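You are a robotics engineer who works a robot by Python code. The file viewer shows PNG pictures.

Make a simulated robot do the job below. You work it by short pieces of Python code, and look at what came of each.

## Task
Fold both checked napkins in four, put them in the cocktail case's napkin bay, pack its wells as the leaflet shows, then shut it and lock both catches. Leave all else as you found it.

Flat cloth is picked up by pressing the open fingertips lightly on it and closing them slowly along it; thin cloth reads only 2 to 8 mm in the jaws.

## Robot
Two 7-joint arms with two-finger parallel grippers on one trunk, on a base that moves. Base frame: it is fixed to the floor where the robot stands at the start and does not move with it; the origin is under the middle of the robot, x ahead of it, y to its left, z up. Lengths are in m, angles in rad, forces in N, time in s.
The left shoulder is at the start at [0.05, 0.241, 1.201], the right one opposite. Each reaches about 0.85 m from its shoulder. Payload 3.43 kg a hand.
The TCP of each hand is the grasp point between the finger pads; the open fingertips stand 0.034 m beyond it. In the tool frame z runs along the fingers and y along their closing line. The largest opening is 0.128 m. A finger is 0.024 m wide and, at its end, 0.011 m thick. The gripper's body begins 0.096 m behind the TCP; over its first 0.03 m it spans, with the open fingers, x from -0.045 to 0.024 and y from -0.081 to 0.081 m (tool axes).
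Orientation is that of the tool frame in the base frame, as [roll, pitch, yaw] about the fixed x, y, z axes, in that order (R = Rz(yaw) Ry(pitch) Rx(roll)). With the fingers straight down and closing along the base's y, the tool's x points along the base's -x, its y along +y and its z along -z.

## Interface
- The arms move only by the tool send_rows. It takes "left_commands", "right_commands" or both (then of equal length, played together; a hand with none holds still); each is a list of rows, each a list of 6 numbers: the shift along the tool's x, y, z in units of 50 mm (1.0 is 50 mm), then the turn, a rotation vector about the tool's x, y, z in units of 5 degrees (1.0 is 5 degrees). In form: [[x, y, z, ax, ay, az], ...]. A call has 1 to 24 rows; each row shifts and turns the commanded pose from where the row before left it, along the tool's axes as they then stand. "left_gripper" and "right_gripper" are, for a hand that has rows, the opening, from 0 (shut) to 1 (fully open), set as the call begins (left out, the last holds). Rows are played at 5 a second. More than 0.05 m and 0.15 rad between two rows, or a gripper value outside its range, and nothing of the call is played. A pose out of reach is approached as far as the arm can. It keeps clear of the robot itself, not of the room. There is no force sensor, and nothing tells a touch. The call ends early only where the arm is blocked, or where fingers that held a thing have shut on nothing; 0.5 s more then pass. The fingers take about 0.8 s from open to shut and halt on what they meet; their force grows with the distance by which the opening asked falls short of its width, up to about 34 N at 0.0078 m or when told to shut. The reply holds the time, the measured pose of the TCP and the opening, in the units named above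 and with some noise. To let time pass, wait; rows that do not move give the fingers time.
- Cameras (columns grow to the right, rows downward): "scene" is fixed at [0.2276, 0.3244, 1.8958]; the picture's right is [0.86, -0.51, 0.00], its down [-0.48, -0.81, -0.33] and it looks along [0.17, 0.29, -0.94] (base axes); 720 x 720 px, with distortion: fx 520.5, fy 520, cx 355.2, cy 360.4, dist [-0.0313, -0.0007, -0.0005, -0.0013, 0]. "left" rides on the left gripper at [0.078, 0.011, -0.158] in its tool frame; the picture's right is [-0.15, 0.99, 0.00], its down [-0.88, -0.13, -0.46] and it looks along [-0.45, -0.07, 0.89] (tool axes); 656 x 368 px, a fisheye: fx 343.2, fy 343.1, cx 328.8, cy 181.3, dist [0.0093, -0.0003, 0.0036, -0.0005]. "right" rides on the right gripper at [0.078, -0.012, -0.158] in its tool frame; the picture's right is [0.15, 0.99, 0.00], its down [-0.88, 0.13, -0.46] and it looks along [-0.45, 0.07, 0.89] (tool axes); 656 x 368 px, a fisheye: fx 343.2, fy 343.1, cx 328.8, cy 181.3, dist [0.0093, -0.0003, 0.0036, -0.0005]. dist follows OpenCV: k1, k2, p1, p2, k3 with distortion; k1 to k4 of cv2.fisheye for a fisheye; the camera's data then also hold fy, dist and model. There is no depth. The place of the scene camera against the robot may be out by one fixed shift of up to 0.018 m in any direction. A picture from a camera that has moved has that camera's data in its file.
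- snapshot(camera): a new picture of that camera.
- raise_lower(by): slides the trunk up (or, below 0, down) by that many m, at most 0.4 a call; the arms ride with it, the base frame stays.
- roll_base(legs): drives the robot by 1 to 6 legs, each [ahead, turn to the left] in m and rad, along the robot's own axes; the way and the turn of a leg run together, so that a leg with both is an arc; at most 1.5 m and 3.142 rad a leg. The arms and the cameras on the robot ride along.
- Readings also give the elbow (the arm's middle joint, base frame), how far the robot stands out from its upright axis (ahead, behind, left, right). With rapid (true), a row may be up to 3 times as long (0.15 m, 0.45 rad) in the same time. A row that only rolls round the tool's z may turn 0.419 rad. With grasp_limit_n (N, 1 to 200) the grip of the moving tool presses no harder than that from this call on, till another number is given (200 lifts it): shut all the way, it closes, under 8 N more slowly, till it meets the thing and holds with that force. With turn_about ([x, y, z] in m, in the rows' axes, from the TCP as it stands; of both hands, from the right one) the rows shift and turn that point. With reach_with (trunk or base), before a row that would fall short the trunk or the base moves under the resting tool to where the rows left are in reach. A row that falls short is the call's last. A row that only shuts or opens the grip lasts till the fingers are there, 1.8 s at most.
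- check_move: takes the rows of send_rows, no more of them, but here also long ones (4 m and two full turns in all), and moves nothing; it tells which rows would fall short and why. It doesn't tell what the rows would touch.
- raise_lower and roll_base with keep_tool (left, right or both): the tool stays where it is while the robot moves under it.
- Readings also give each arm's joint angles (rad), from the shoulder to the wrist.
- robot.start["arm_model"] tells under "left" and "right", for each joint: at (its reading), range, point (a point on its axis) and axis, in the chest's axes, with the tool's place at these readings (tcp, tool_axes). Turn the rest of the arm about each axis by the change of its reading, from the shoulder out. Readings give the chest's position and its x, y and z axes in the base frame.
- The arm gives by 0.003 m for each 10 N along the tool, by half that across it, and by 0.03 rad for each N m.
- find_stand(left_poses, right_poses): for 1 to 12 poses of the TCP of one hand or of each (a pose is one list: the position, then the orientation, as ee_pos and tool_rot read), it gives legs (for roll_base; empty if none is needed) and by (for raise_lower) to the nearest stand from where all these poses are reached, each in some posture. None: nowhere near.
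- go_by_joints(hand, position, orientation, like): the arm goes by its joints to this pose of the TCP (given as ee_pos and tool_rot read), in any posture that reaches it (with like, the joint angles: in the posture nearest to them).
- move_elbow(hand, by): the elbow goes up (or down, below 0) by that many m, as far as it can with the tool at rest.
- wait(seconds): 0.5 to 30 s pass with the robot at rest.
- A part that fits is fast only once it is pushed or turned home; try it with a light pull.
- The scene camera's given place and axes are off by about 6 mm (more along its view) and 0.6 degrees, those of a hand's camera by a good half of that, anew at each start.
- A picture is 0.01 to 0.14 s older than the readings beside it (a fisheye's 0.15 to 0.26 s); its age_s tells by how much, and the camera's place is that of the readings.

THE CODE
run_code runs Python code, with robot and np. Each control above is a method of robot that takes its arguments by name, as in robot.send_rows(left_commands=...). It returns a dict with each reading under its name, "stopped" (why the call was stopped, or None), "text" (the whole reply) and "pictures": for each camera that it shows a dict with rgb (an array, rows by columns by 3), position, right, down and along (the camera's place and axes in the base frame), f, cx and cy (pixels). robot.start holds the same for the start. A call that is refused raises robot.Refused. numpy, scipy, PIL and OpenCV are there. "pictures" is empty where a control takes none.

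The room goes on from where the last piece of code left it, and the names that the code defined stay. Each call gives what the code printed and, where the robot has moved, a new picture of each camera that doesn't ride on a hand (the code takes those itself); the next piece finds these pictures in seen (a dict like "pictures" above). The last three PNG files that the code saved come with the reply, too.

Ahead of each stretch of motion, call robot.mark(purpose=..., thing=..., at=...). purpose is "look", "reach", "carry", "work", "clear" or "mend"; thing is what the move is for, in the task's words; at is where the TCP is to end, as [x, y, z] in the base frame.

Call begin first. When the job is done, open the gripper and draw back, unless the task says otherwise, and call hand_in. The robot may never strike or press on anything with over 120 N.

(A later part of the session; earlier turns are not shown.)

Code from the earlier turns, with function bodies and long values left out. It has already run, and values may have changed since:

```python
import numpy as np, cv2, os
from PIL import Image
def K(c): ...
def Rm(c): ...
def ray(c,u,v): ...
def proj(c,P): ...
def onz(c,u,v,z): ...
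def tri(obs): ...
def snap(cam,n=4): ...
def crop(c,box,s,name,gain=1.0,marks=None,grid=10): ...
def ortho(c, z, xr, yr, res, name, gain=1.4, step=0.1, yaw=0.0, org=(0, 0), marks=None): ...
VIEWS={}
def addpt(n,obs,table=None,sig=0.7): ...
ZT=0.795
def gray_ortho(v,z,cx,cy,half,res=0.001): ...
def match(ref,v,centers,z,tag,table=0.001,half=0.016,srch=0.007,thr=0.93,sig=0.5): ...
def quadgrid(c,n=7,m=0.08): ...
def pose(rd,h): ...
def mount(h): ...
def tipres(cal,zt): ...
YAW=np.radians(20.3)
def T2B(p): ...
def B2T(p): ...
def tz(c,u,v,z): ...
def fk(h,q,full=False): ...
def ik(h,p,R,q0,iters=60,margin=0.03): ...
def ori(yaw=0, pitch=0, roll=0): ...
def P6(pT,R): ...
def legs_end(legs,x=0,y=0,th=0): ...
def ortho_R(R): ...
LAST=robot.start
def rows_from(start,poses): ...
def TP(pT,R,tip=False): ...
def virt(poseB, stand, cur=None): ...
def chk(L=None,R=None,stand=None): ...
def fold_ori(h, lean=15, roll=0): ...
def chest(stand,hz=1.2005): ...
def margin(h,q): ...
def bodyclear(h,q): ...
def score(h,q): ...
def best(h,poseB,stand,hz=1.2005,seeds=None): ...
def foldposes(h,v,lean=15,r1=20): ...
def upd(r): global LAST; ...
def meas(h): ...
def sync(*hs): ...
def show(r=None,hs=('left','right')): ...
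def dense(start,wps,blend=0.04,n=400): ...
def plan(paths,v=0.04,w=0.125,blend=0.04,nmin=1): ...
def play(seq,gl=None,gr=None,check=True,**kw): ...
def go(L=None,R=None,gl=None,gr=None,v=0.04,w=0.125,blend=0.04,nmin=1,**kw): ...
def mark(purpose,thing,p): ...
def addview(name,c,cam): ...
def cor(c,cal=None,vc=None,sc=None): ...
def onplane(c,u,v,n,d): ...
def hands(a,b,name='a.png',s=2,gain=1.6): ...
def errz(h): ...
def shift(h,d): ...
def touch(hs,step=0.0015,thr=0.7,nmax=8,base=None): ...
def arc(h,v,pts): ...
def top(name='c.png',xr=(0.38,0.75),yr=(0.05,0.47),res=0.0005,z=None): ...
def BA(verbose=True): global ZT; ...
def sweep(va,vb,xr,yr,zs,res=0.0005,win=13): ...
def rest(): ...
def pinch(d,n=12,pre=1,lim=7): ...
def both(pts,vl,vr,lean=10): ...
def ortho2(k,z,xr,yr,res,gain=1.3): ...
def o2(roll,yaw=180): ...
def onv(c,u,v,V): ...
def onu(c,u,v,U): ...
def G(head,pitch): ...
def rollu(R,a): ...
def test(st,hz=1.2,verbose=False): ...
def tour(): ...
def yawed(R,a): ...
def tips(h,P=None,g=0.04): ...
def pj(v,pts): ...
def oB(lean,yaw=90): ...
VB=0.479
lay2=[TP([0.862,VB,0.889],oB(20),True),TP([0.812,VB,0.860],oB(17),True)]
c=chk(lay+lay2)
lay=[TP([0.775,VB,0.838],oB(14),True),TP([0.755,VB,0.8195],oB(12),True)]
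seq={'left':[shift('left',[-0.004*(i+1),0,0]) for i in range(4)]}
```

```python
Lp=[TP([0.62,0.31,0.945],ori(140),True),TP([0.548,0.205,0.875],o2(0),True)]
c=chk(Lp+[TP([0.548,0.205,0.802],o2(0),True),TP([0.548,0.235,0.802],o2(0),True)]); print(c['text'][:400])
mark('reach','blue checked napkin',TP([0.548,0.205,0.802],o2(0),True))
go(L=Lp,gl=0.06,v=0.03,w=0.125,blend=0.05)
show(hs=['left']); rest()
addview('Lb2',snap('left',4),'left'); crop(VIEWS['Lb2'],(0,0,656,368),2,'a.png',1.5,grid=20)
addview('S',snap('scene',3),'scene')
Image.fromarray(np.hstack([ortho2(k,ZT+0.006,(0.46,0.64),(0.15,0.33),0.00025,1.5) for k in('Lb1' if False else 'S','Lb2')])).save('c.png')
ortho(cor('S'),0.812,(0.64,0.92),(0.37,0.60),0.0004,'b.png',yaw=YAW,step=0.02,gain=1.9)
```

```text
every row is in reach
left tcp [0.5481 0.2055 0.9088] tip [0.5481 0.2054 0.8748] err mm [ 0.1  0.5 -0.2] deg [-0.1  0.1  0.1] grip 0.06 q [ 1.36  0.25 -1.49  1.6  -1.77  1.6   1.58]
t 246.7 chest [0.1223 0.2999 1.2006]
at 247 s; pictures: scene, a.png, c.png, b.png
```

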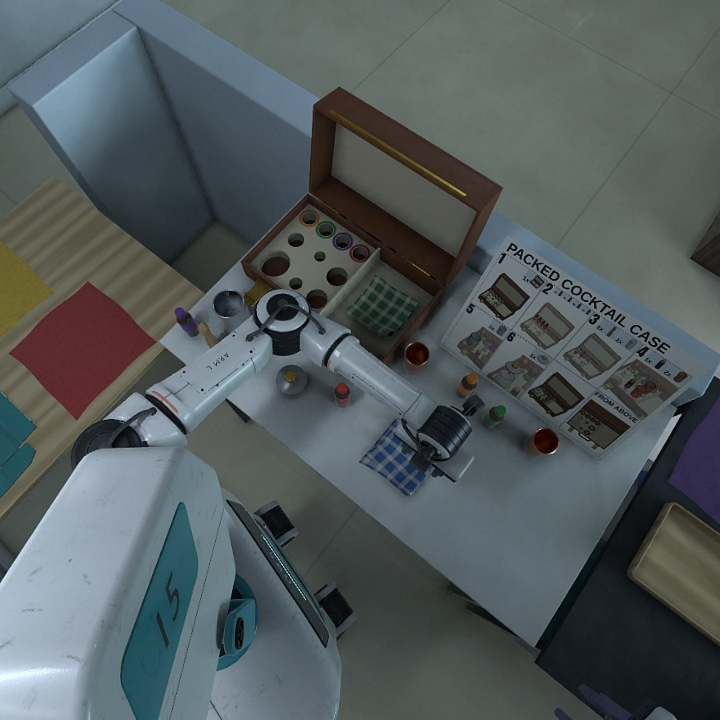

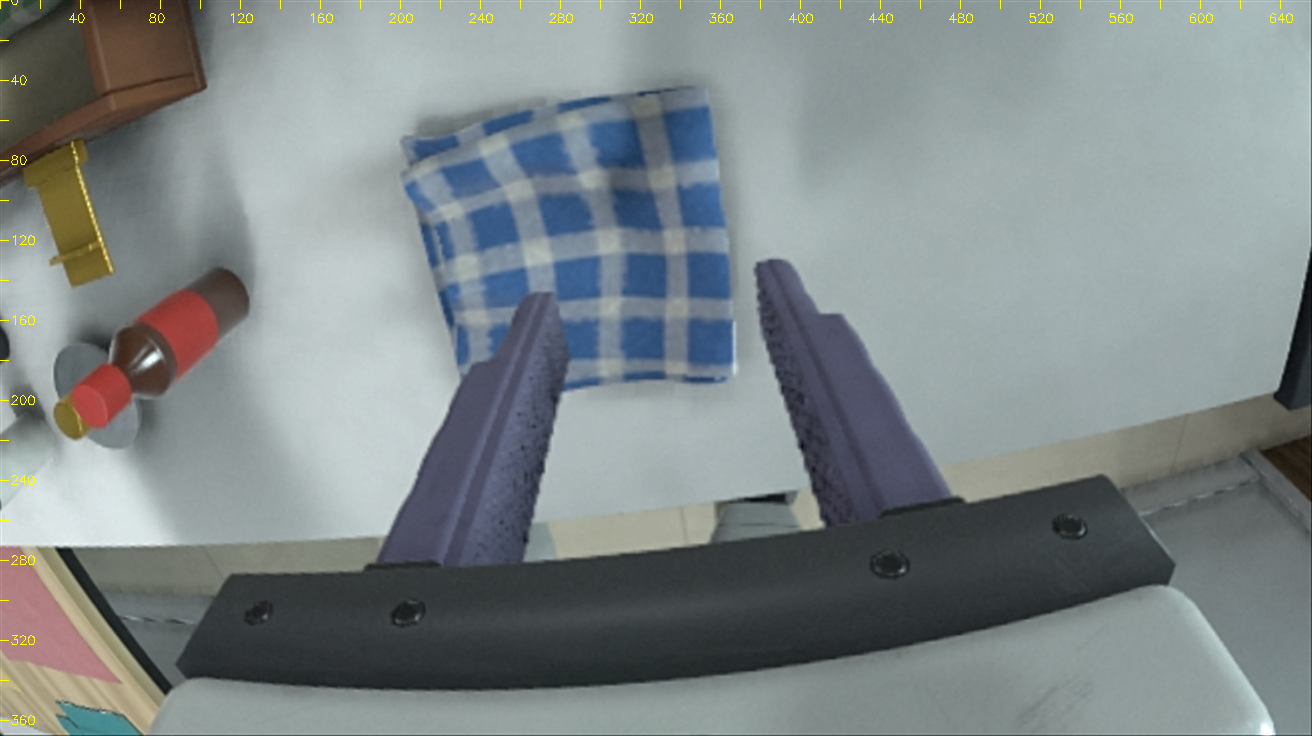

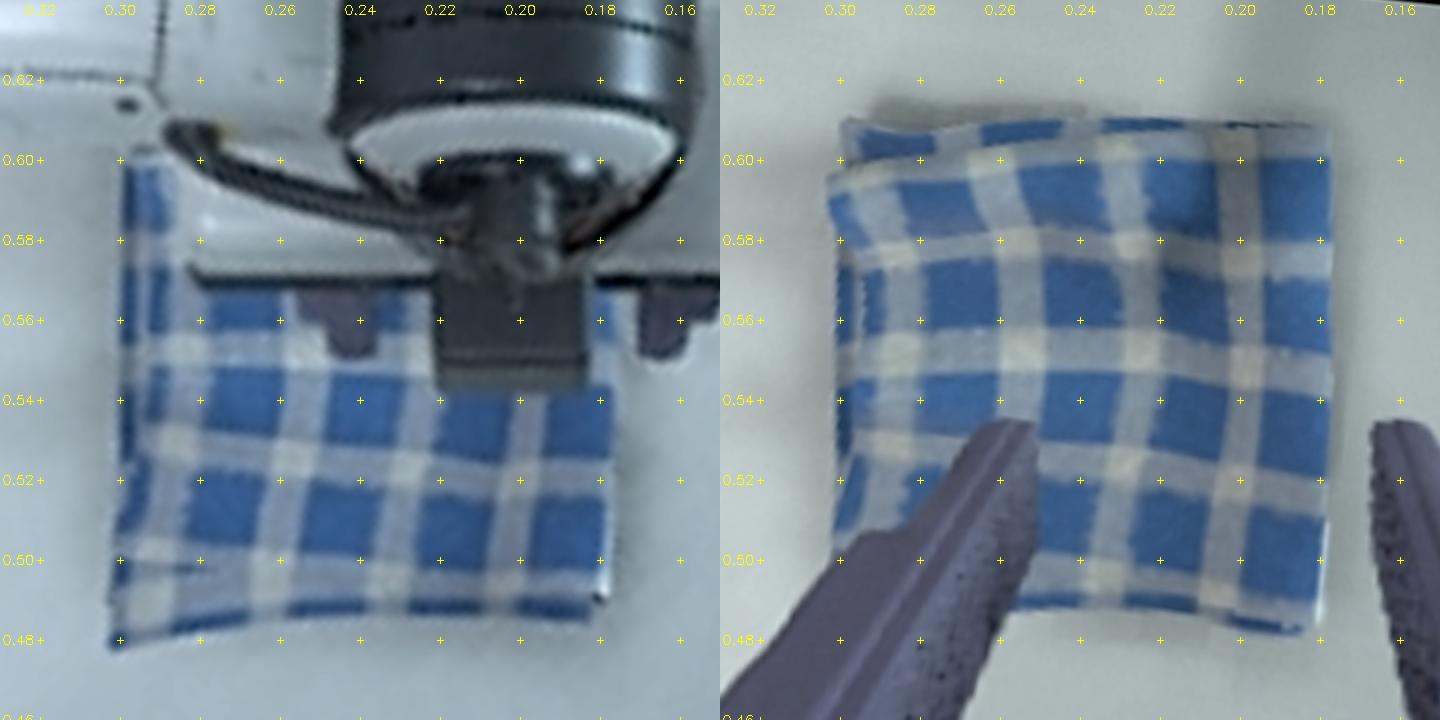

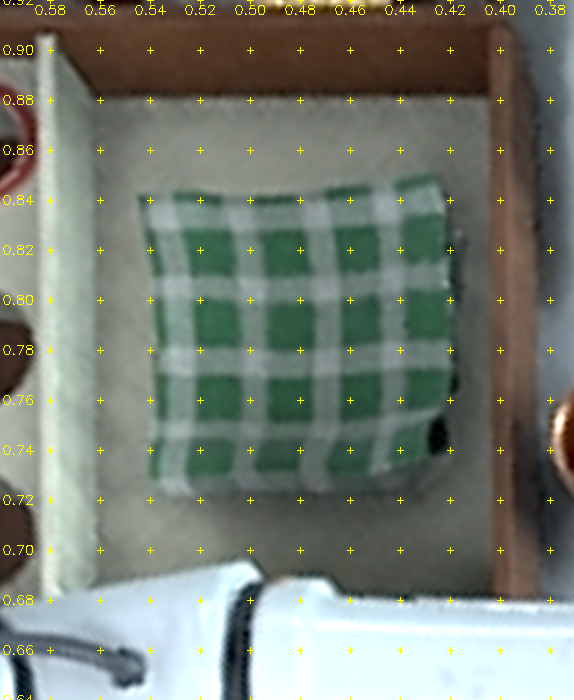

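```python
oP=o2(-1.5)
PL=TP([0.547,0.2025,0.8008],oP,True)
mark('reach','blue checked napkin',PL)
go(L=[TP([0.547,0.2025,0.825],oP,True),PL],v=0.014,blend=0.01)
show(hs=['left']); rest(); print(errz('left'))
addview('La',snap('left',3),'left'); crop(VIEWS['La'],(120,20,520,300),3,'a.png',1.5,grid=20)
```

```text
left tcp [0.5472 0.2017 0.8353] tip [0.5472 0.2025 0.8013] err mm [0.2 0.1 0.5] deg [-0.1  0.  -0. ] grip 0.06 q [ 1.25  0.2  -1.58  1.5  -1.88  1.5   1.55]
t 249.1 chest [0.1222 0.3    1.2006]
0.5116509508311662
at 250 s; pictures: scene, a.png
```

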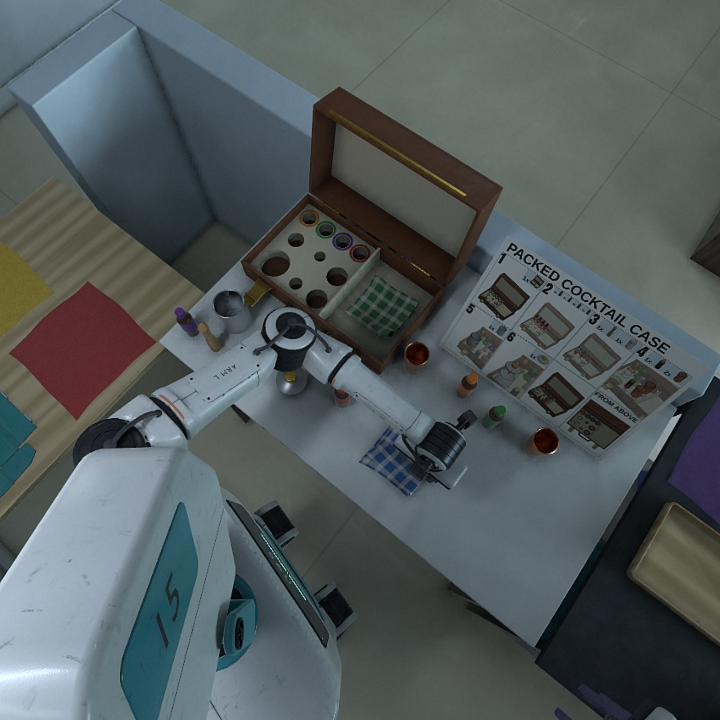

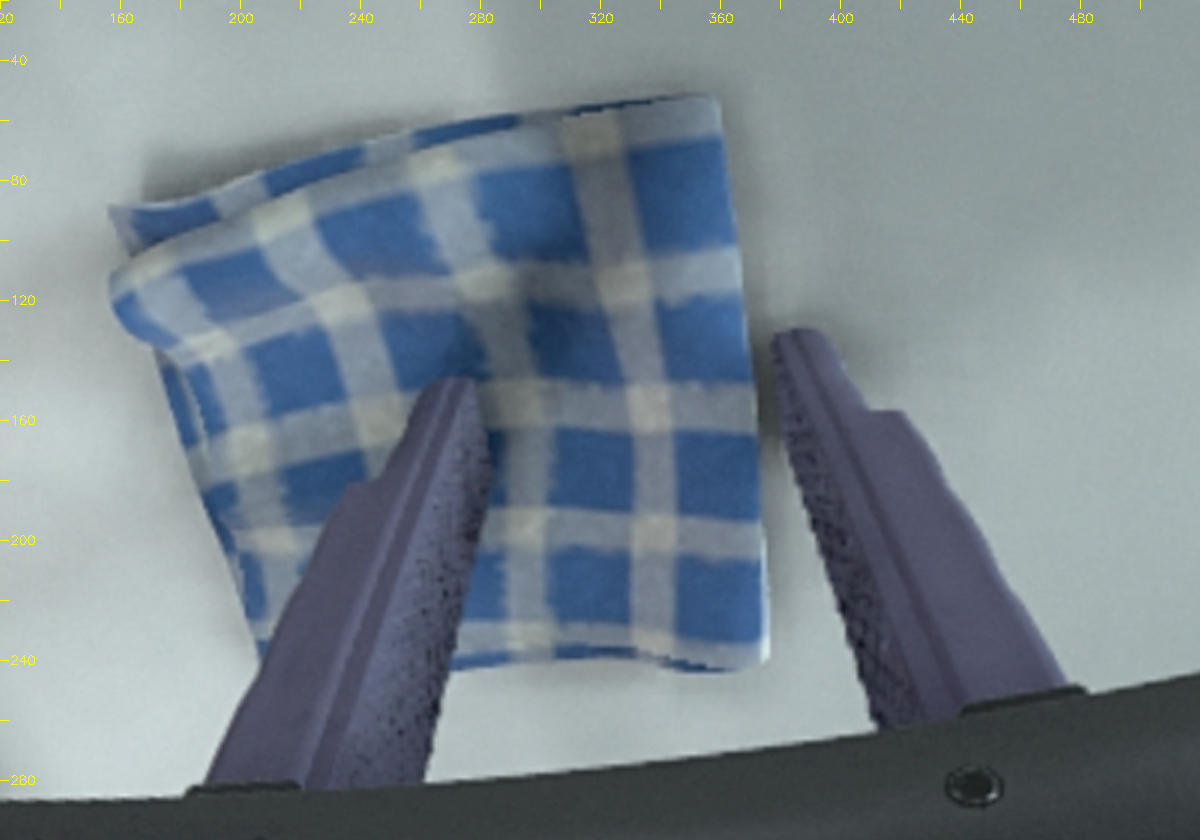

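```python
n=21
seq={'left':[shift('left',[0,0,-0.0005])]+[shift('left',[0,0.0255*(i+1)/n,-0.0005+0.0008*(i+1)/n]) for i in range(n)]}
mark('reach','blue checked napkin',seq['left'][-1])
play(seq,gl=0,check=False,grasp_limit_n=7)
show(hs=['left']); rest(); show(hs=['left'])
addview('La',snap('left',3),'left'); crop(VIEWS['La'],(120,20,520,300),3,'a.png',1.5,grid=20)
addview('S',snap('scene',3),'scene'); crop(VIEWS['S'],(340,390,480,520),7,'c.png',1.7)
```

```text
left tcp [0.5471 0.2267 0.836 ] tip [0.547  0.2275 0.802 ] err mm [ 0.1 -0.4  0.9] deg [-0.1  0.1  0.2] grip 0.0113 q [ 1.25  0.28 -1.58  1.58 -1.88  1.5   1.56]
t 257.9 chest [0.1221 0.2999 1.2006]
left tcp [0.5471 0.2267 0.836 ] tip [0.547  0.2275 0.802 ] err mm [ 0.1 -0.4  0.9] deg [-0.1  0.1  0.2] grip 0.0113 q [ 1.25  0.28 -1.58  1.58 -1.88  1.5   1.56]
t 258.4 chest [0.1221 0.2999 1.2006]
at 258 s; pictures: scene, a.png, c.png
```

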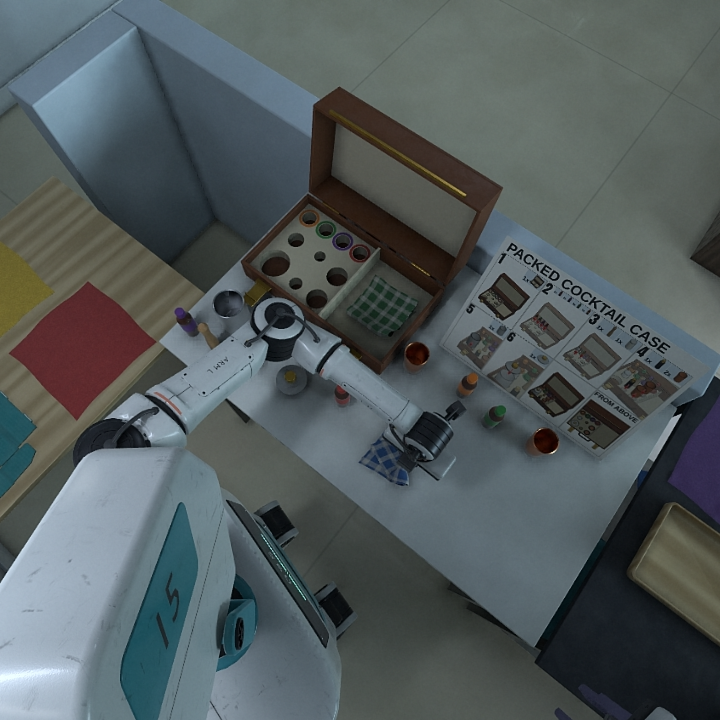

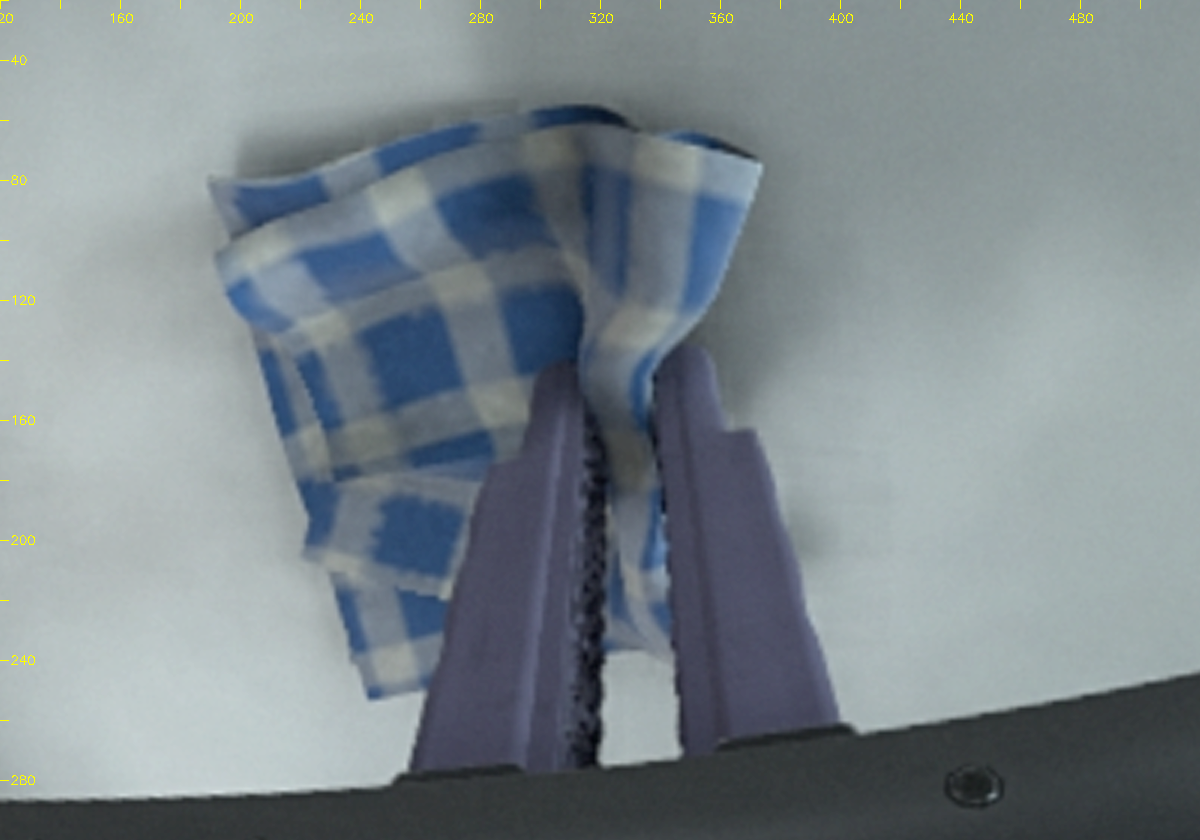

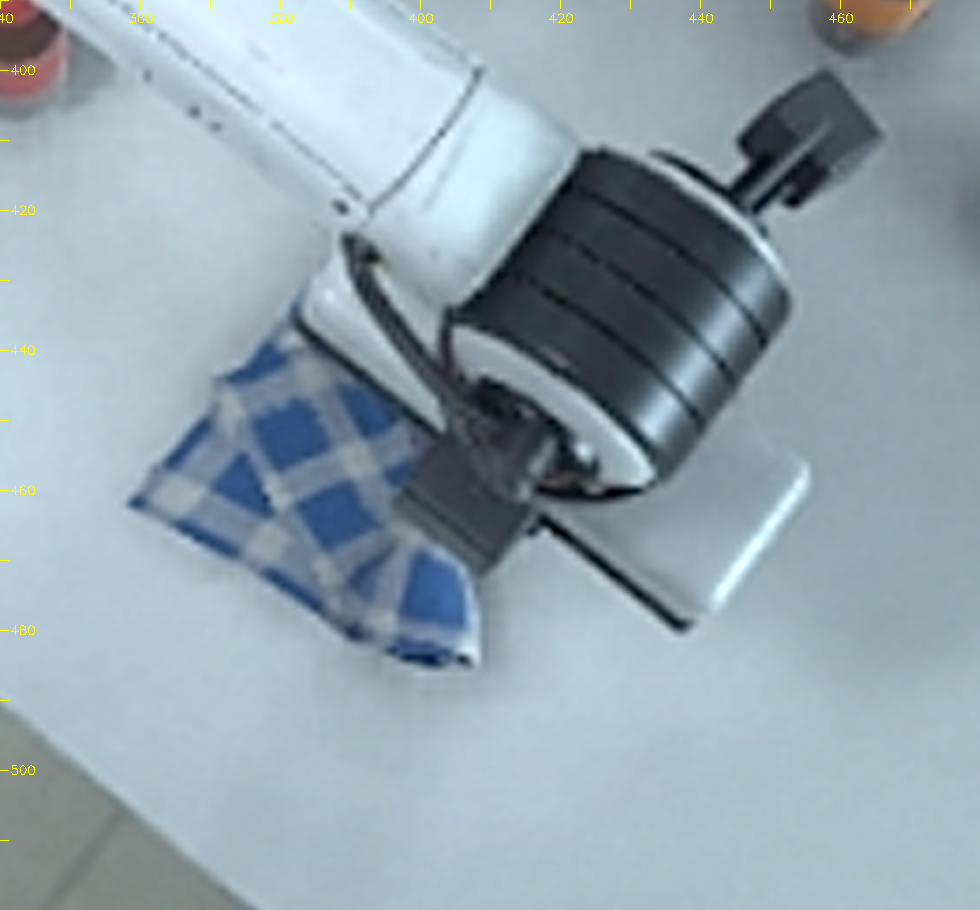

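```python
seq={'left':[shift('left',[0,0.0005*(i+1),0.0003*(i+1)]) for i in range(4)]}
play(seq,gl=0,check=False,grasp_limit_n=15)
show(hs=['left']); rest()
addview('La',snap('left',3),'left'); a=crop(VIEWS['La'],(140,20,480,280),2.6,None,1.5,grid=20)
g=LAST['left_grip_width']; print(g)
if g<0.009:
    mark('carry','blue checked napkin',TP([0.755,VB,0.83],oB(12),True))
    go(L=[TP([0.547,0.245,0.835],o2(0),True)],v=0.008)
    show(hs=['left']); rest()
addview('La',snap('left',3),'left'); b=crop(VIEWS['La'],(140,20,480,280),2.6,None,1.5,grid=20)
Image.fromarray(np.hstack([a,b])).save('a.png')
addview('S',snap('scene',3),'scene'); crop(VIEWS['S'],(340,390,480,520),7,'c.png',1.7)
addview('Ra',snap('right',3),'right')
```

```text
left tcp [0.5469 0.2293 0.8366] tip [0.5469 0.2301 0.8026] err mm [-0.1  0.2  0.3] deg [-0.1  0.1  0.1] grip 0.0074 q [ 1.25  0.29 -1.58  1.59 -1.88  1.5   1.56]
t 259.6 chest [0.1223 0.2999 1.2006]
0.0074
left tcp [0.5476 0.2444 0.8687] tip [0.5477 0.2445 0.8347] err mm [ 0.6 -0.6 -0.3] deg [ 0.2 -0.2  0.1] grip 0.0074 q [ 1.29  0.36 -1.54  1.7  -1.84  1.54  1.57]
t 261.8 chest [0.1223 0.2998 1.2006]
at 262 s; pictures: scene, a.png, c.png
```

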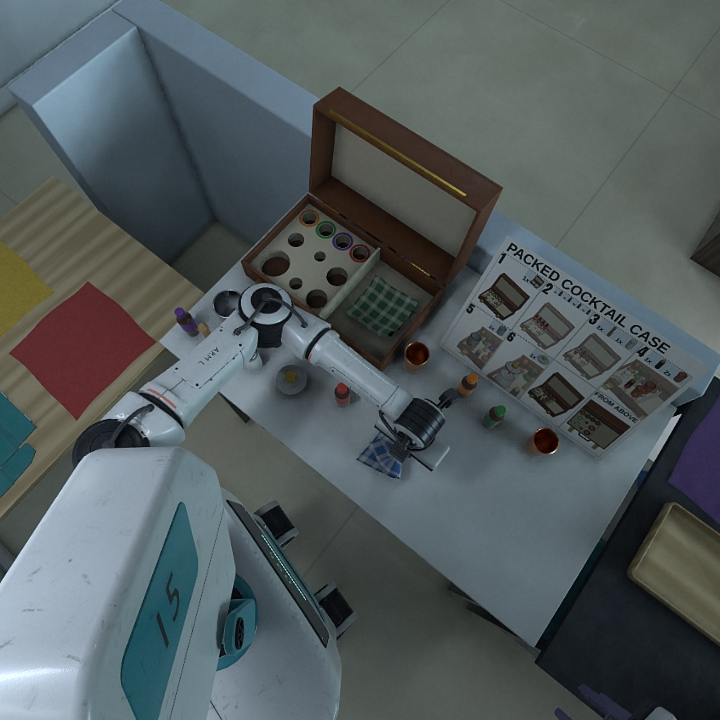

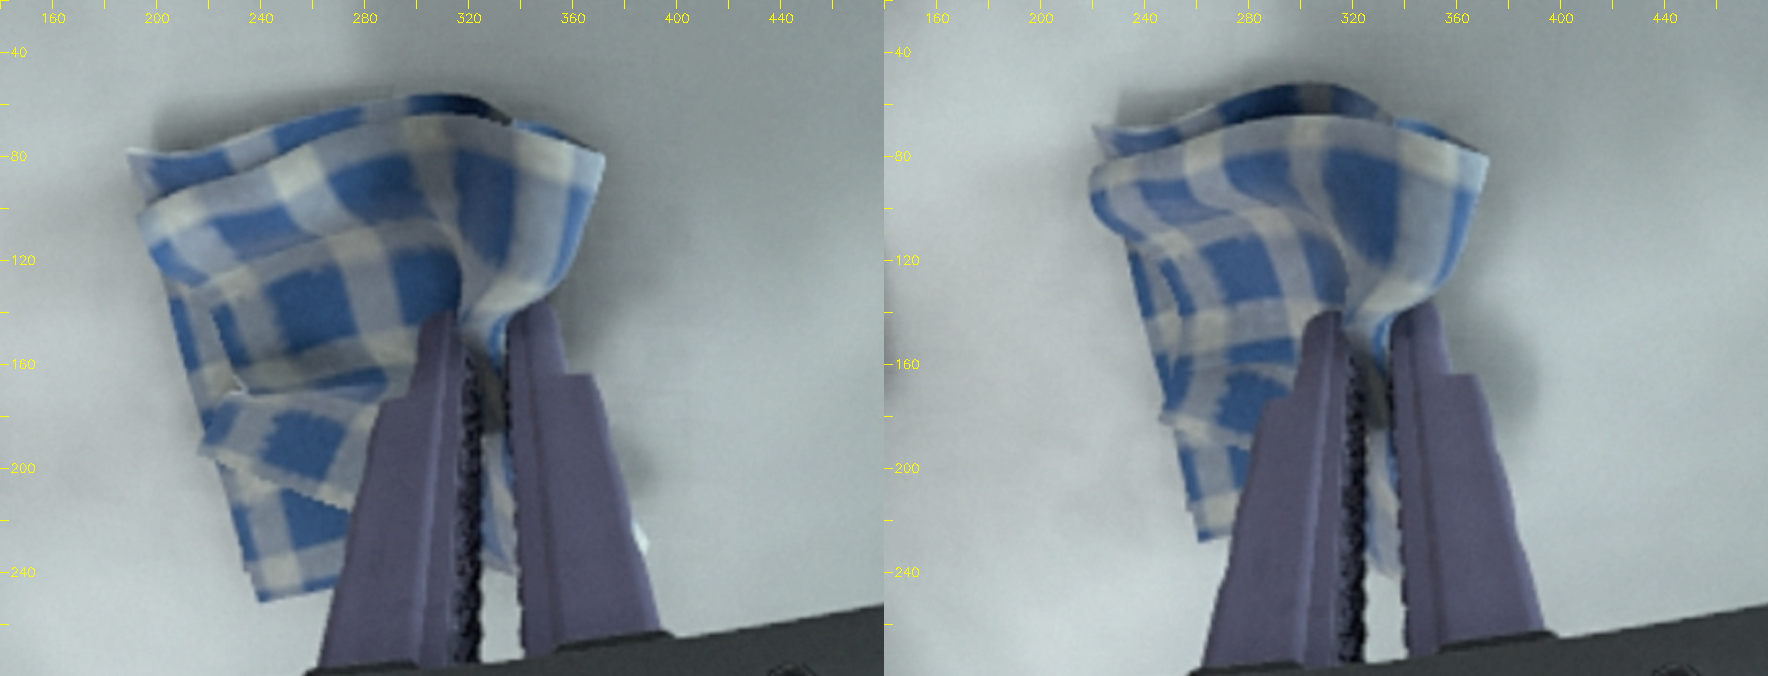

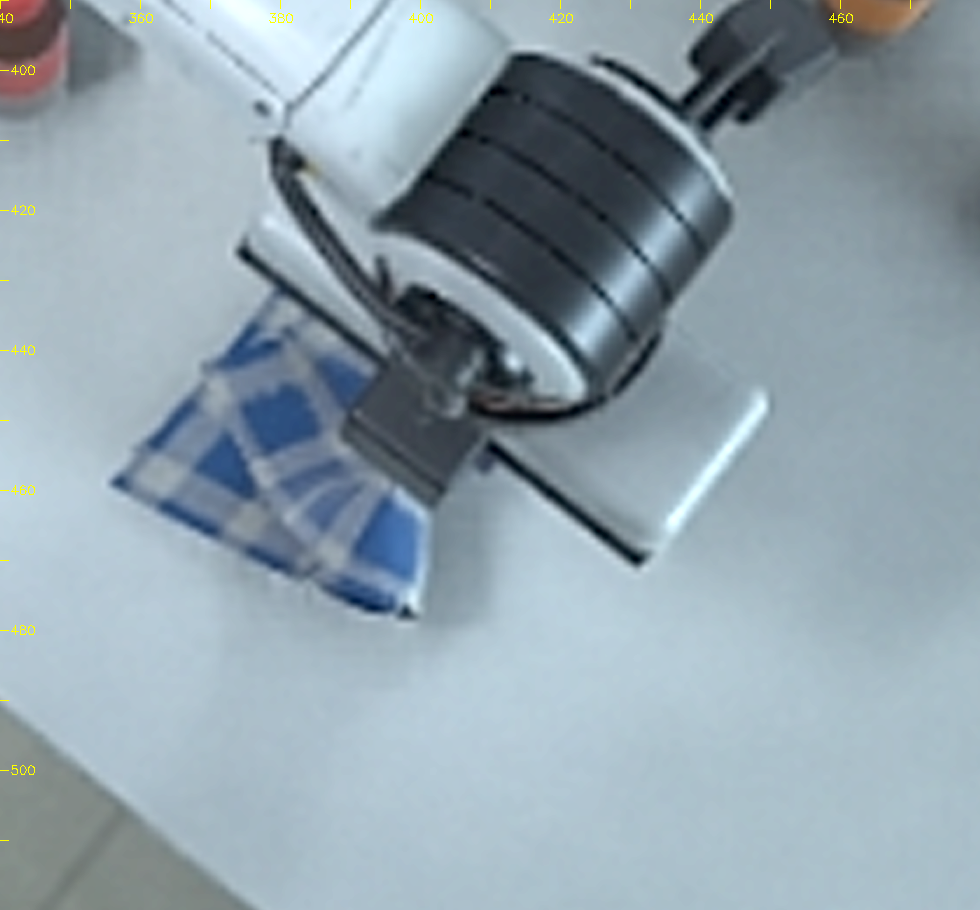

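```python
go(L=[TP([0.547,0.275,0.875],o2(0),True),TP([0.547,0.28,0.895],o2(0),True)],v=0.012,blend=0.01)
show(hs=['left']); rest()
addview('La',snap('left',3),'left'); crop(VIEWS['La'],(160,20,480,280),3.5,'a.png',1.5,grid=20)
addview('S',snap('scene',3),'scene'); crop(VIEWS['S'],(330,380,470,510),7,'c.png',1.7)
addview('Ra',snap('right',3),'right'); crop(VIEWS['Ra'],(0,0,656,368),2,'b.png',1.3,grid=20)
```

```text
left tcp [0.547  0.2802 0.9291] tip [0.5471 0.2804 0.8951] err mm [-0.   0.2  0.1] deg [ 0.2 -0.2  0.1] grip 0.0074 q [ 1.38  0.48 -1.46  1.84 -1.73  1.64  1.58]
t 264.3 chest [0.1223 0.2999 1.2006]
at 266 s; pictures: scene, a.png, c.png, b.png
```

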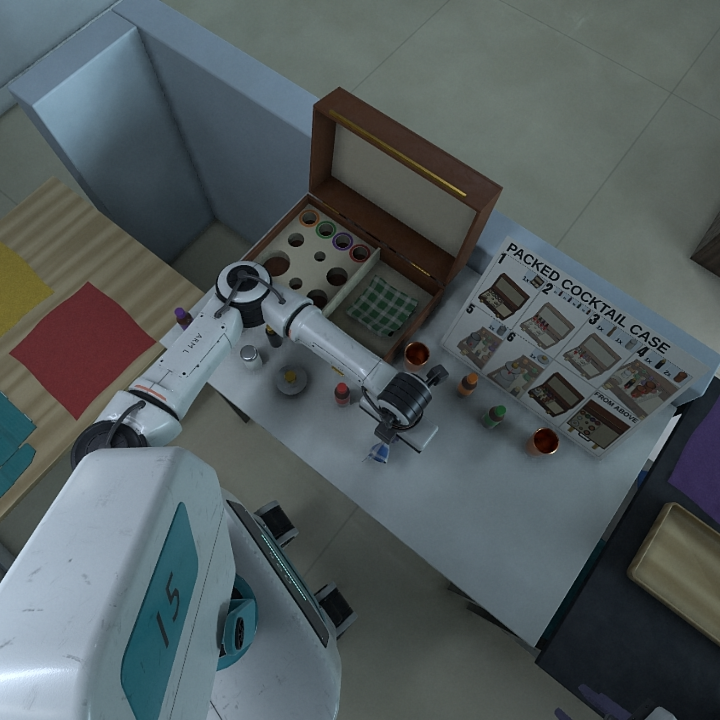

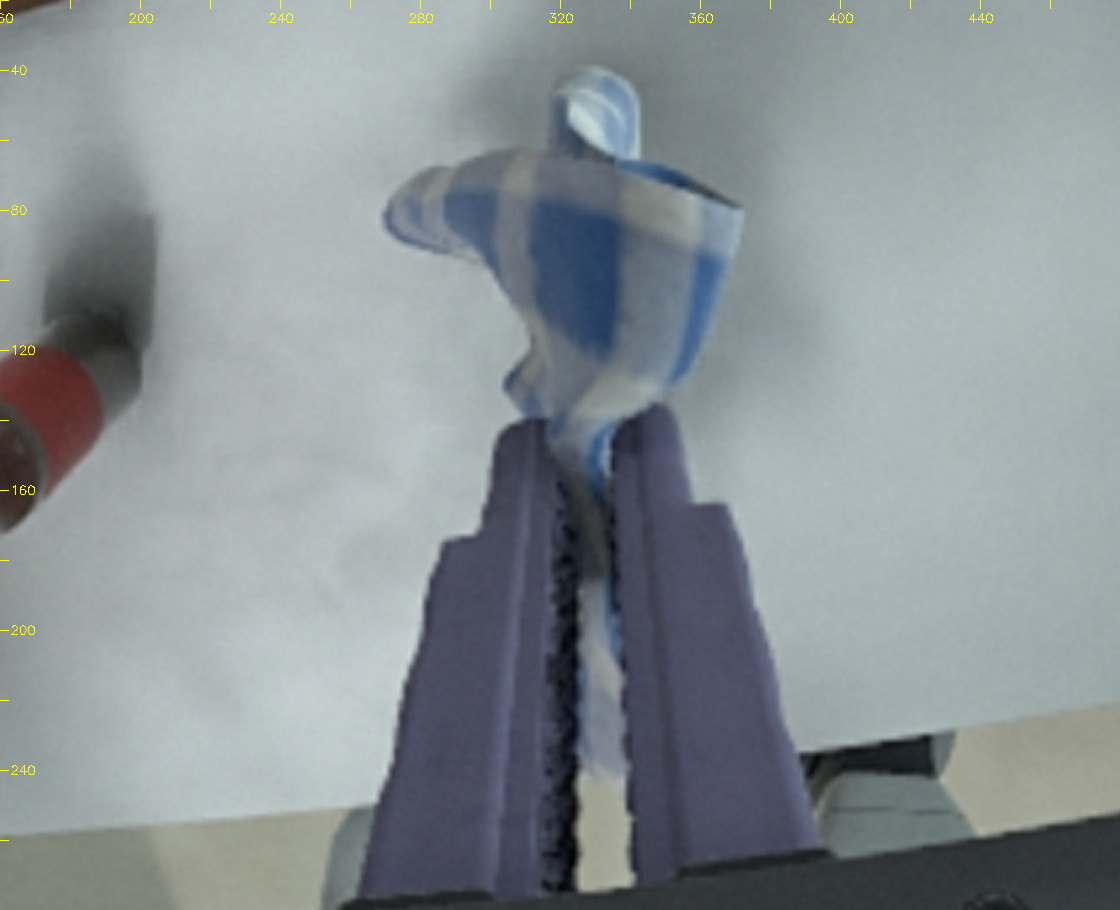

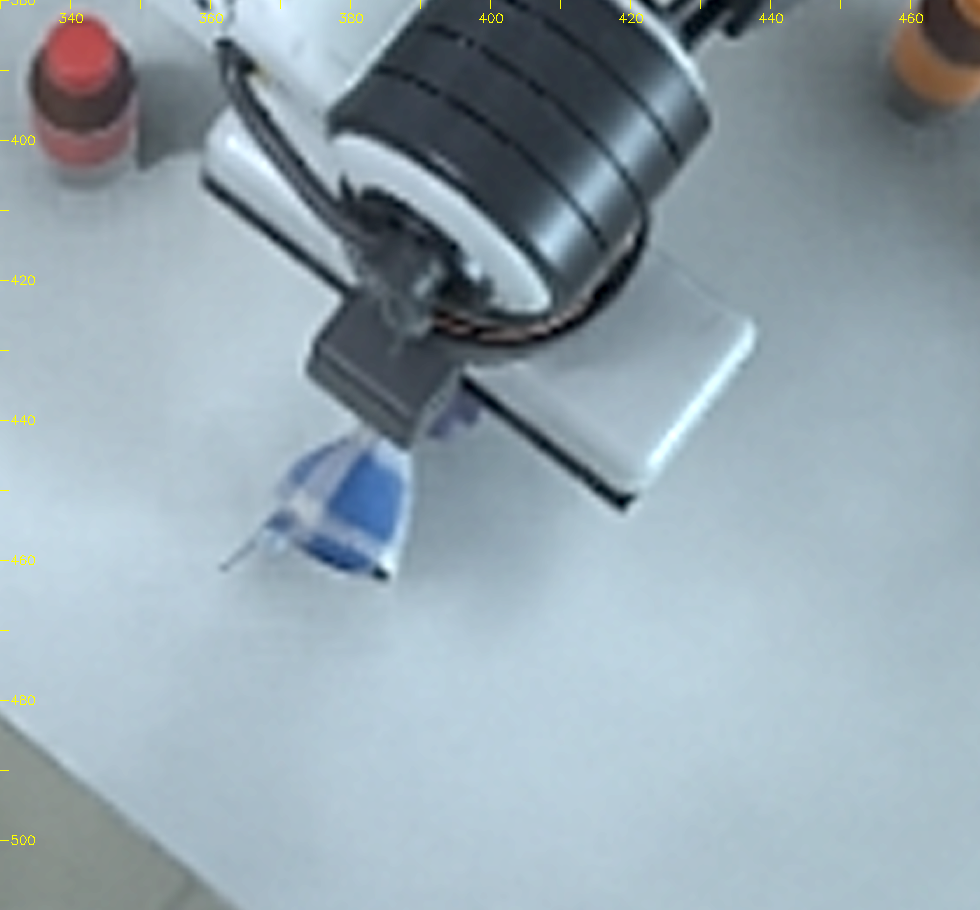

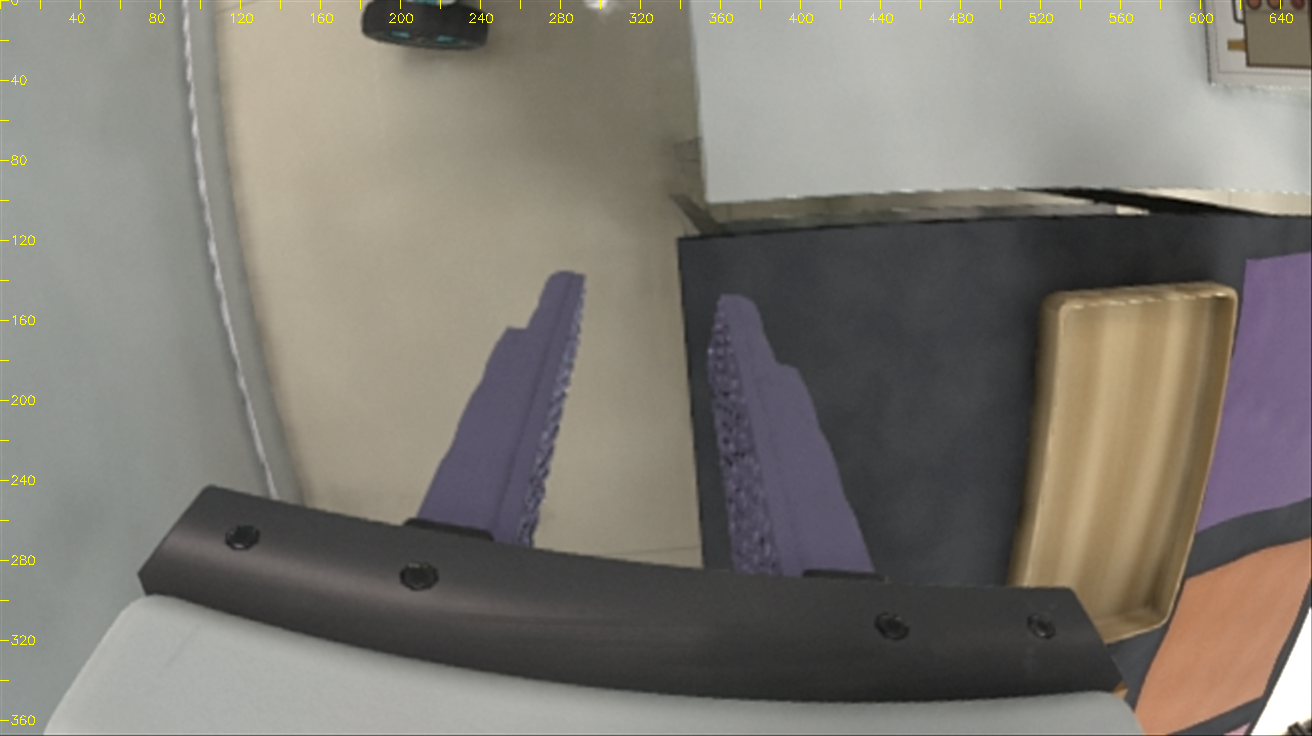

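```python
path=[TP([0.56,0.30,0.985],ori(165),True),TP([0.70,0.44,0.99],oB(8,108),True),TP([0.79,VB,0.945],oB(18),True),TP([0.835,VB,0.912],oB(20),True)]
lay=[TP([0.872,VB,0.888],oB(20),True),TP([0.864,VB,0.876],oB(20),True),TP([0.822,VB,0.850],oB(16),True)]
c=chk(path+lay+[TP([0.787,VB,0.823],oB(8),True)]); print(c['text'][:300])
mark('carry','blue checked napkin',TP([0.787,VB,0.823],oB(8),True))
go(L=path,v=0.025,w=0.10,blend=0.035)
go(L=lay,v=0.012,w=0.08,blend=0.005)
show(hs=['left']); rest()
addview('La',snap('left',3),'left'); crop(VIEWS['La'],(100,0,560,300),3,'a.png',1.7,grid=20)
addview('S',snap('scene',3),'scene'); crop(VIEWS['S'],(300,220,460,380),6,'c.png',1.8)
```

```text
every row is in reach
left tcp [0.8132 0.4786 0.8824] tip [0.8226 0.4786 0.8497] err mm [ 0.5 -0.4 -0.3] deg [ 0.  -0.2  0. ] grip 0.005 q [ 1.35  0.73 -1.5   1.18 -1.88  1.23 -0.84]
t 274.5 chest [0.1223 0.2999 1.2006]
at 275 s; pictures: scene, a.png, c.png
```

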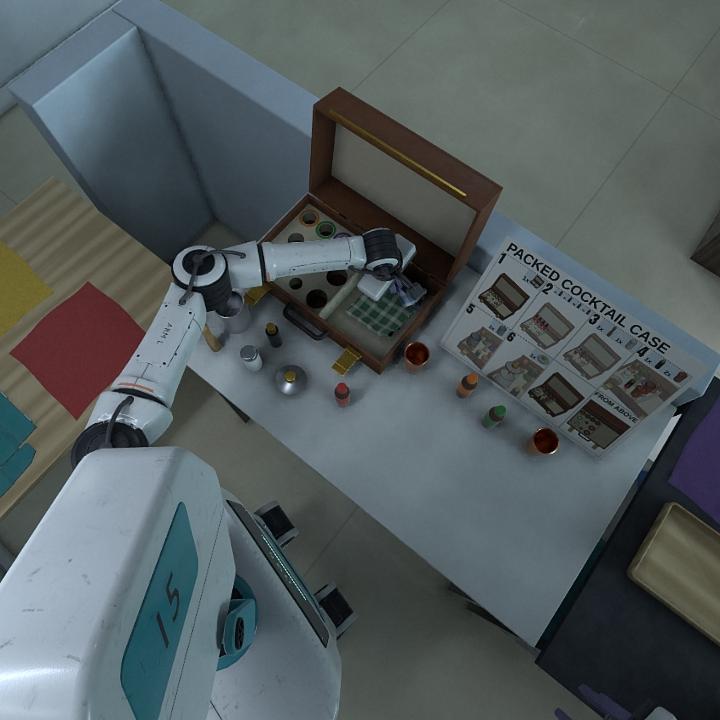

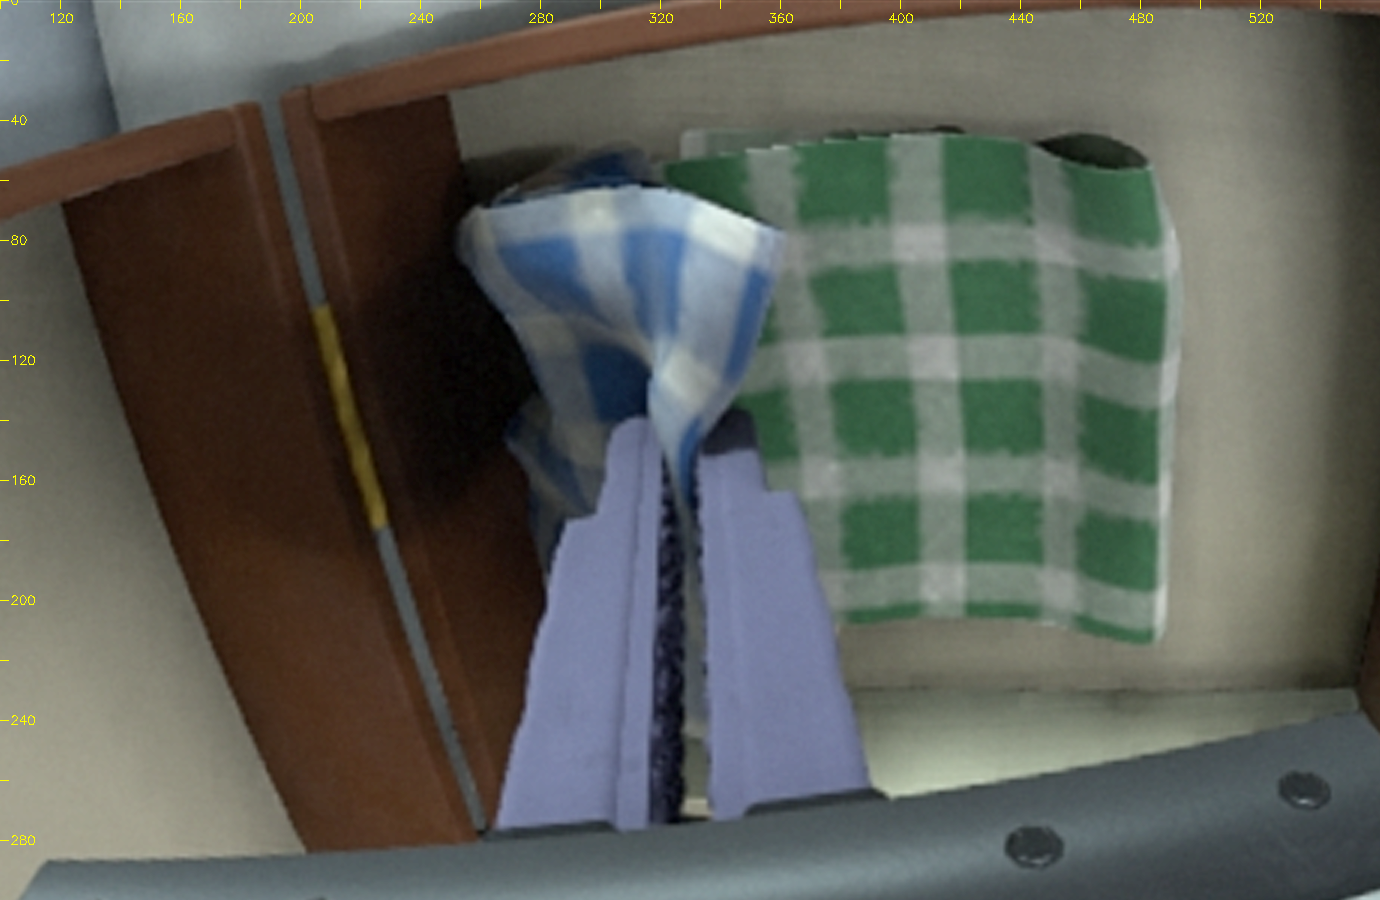

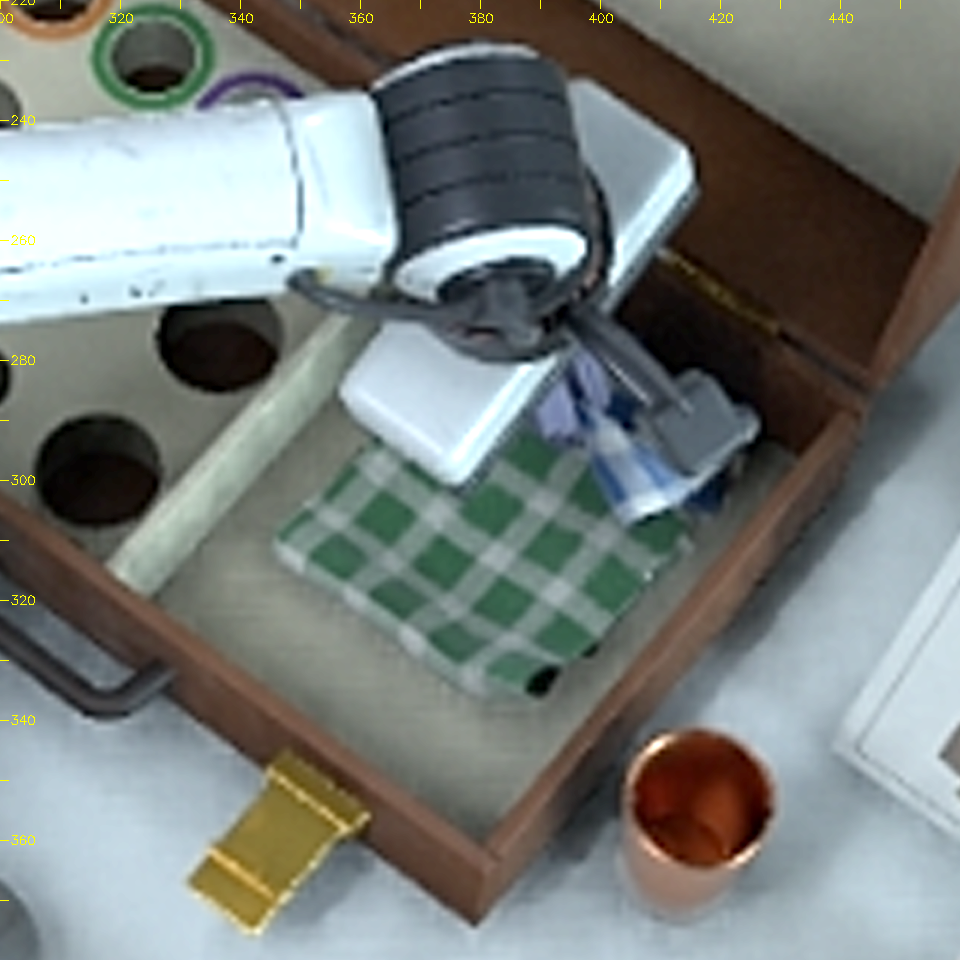

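```python
go(L=[TP([0.797,VB,0.836],oB(13),True),TP([0.780,VB,0.825],oB(10),True)],v=0.010,w=0.08,blend=0.006)
show(hs=['left']); rest()
addview('La',snap('left',3),'left'); crop(VIEWS['La'],(100,0,560,300),3,'a.png',1.7,grid=20)
addview('S',snap('scene',3),'scene'); crop(VIEWS['S'],(300,220,460,380),6,'c.png',1.8)
```

```text
left tcp [0.7747 0.4781 0.858 ] tip [0.7807 0.4782 0.8245] err mm [ 0.6 -0.9 -0.5] deg [ 0.2 -0.1 -0. ] grip 0.005 q [ 1.31  0.76 -1.5   1.25 -1.84  1.28 -0.81]
t 276.7 chest [0.1223 0.2998 1.2006]
at 278 s; pictures: scene, a.png, c.png
```

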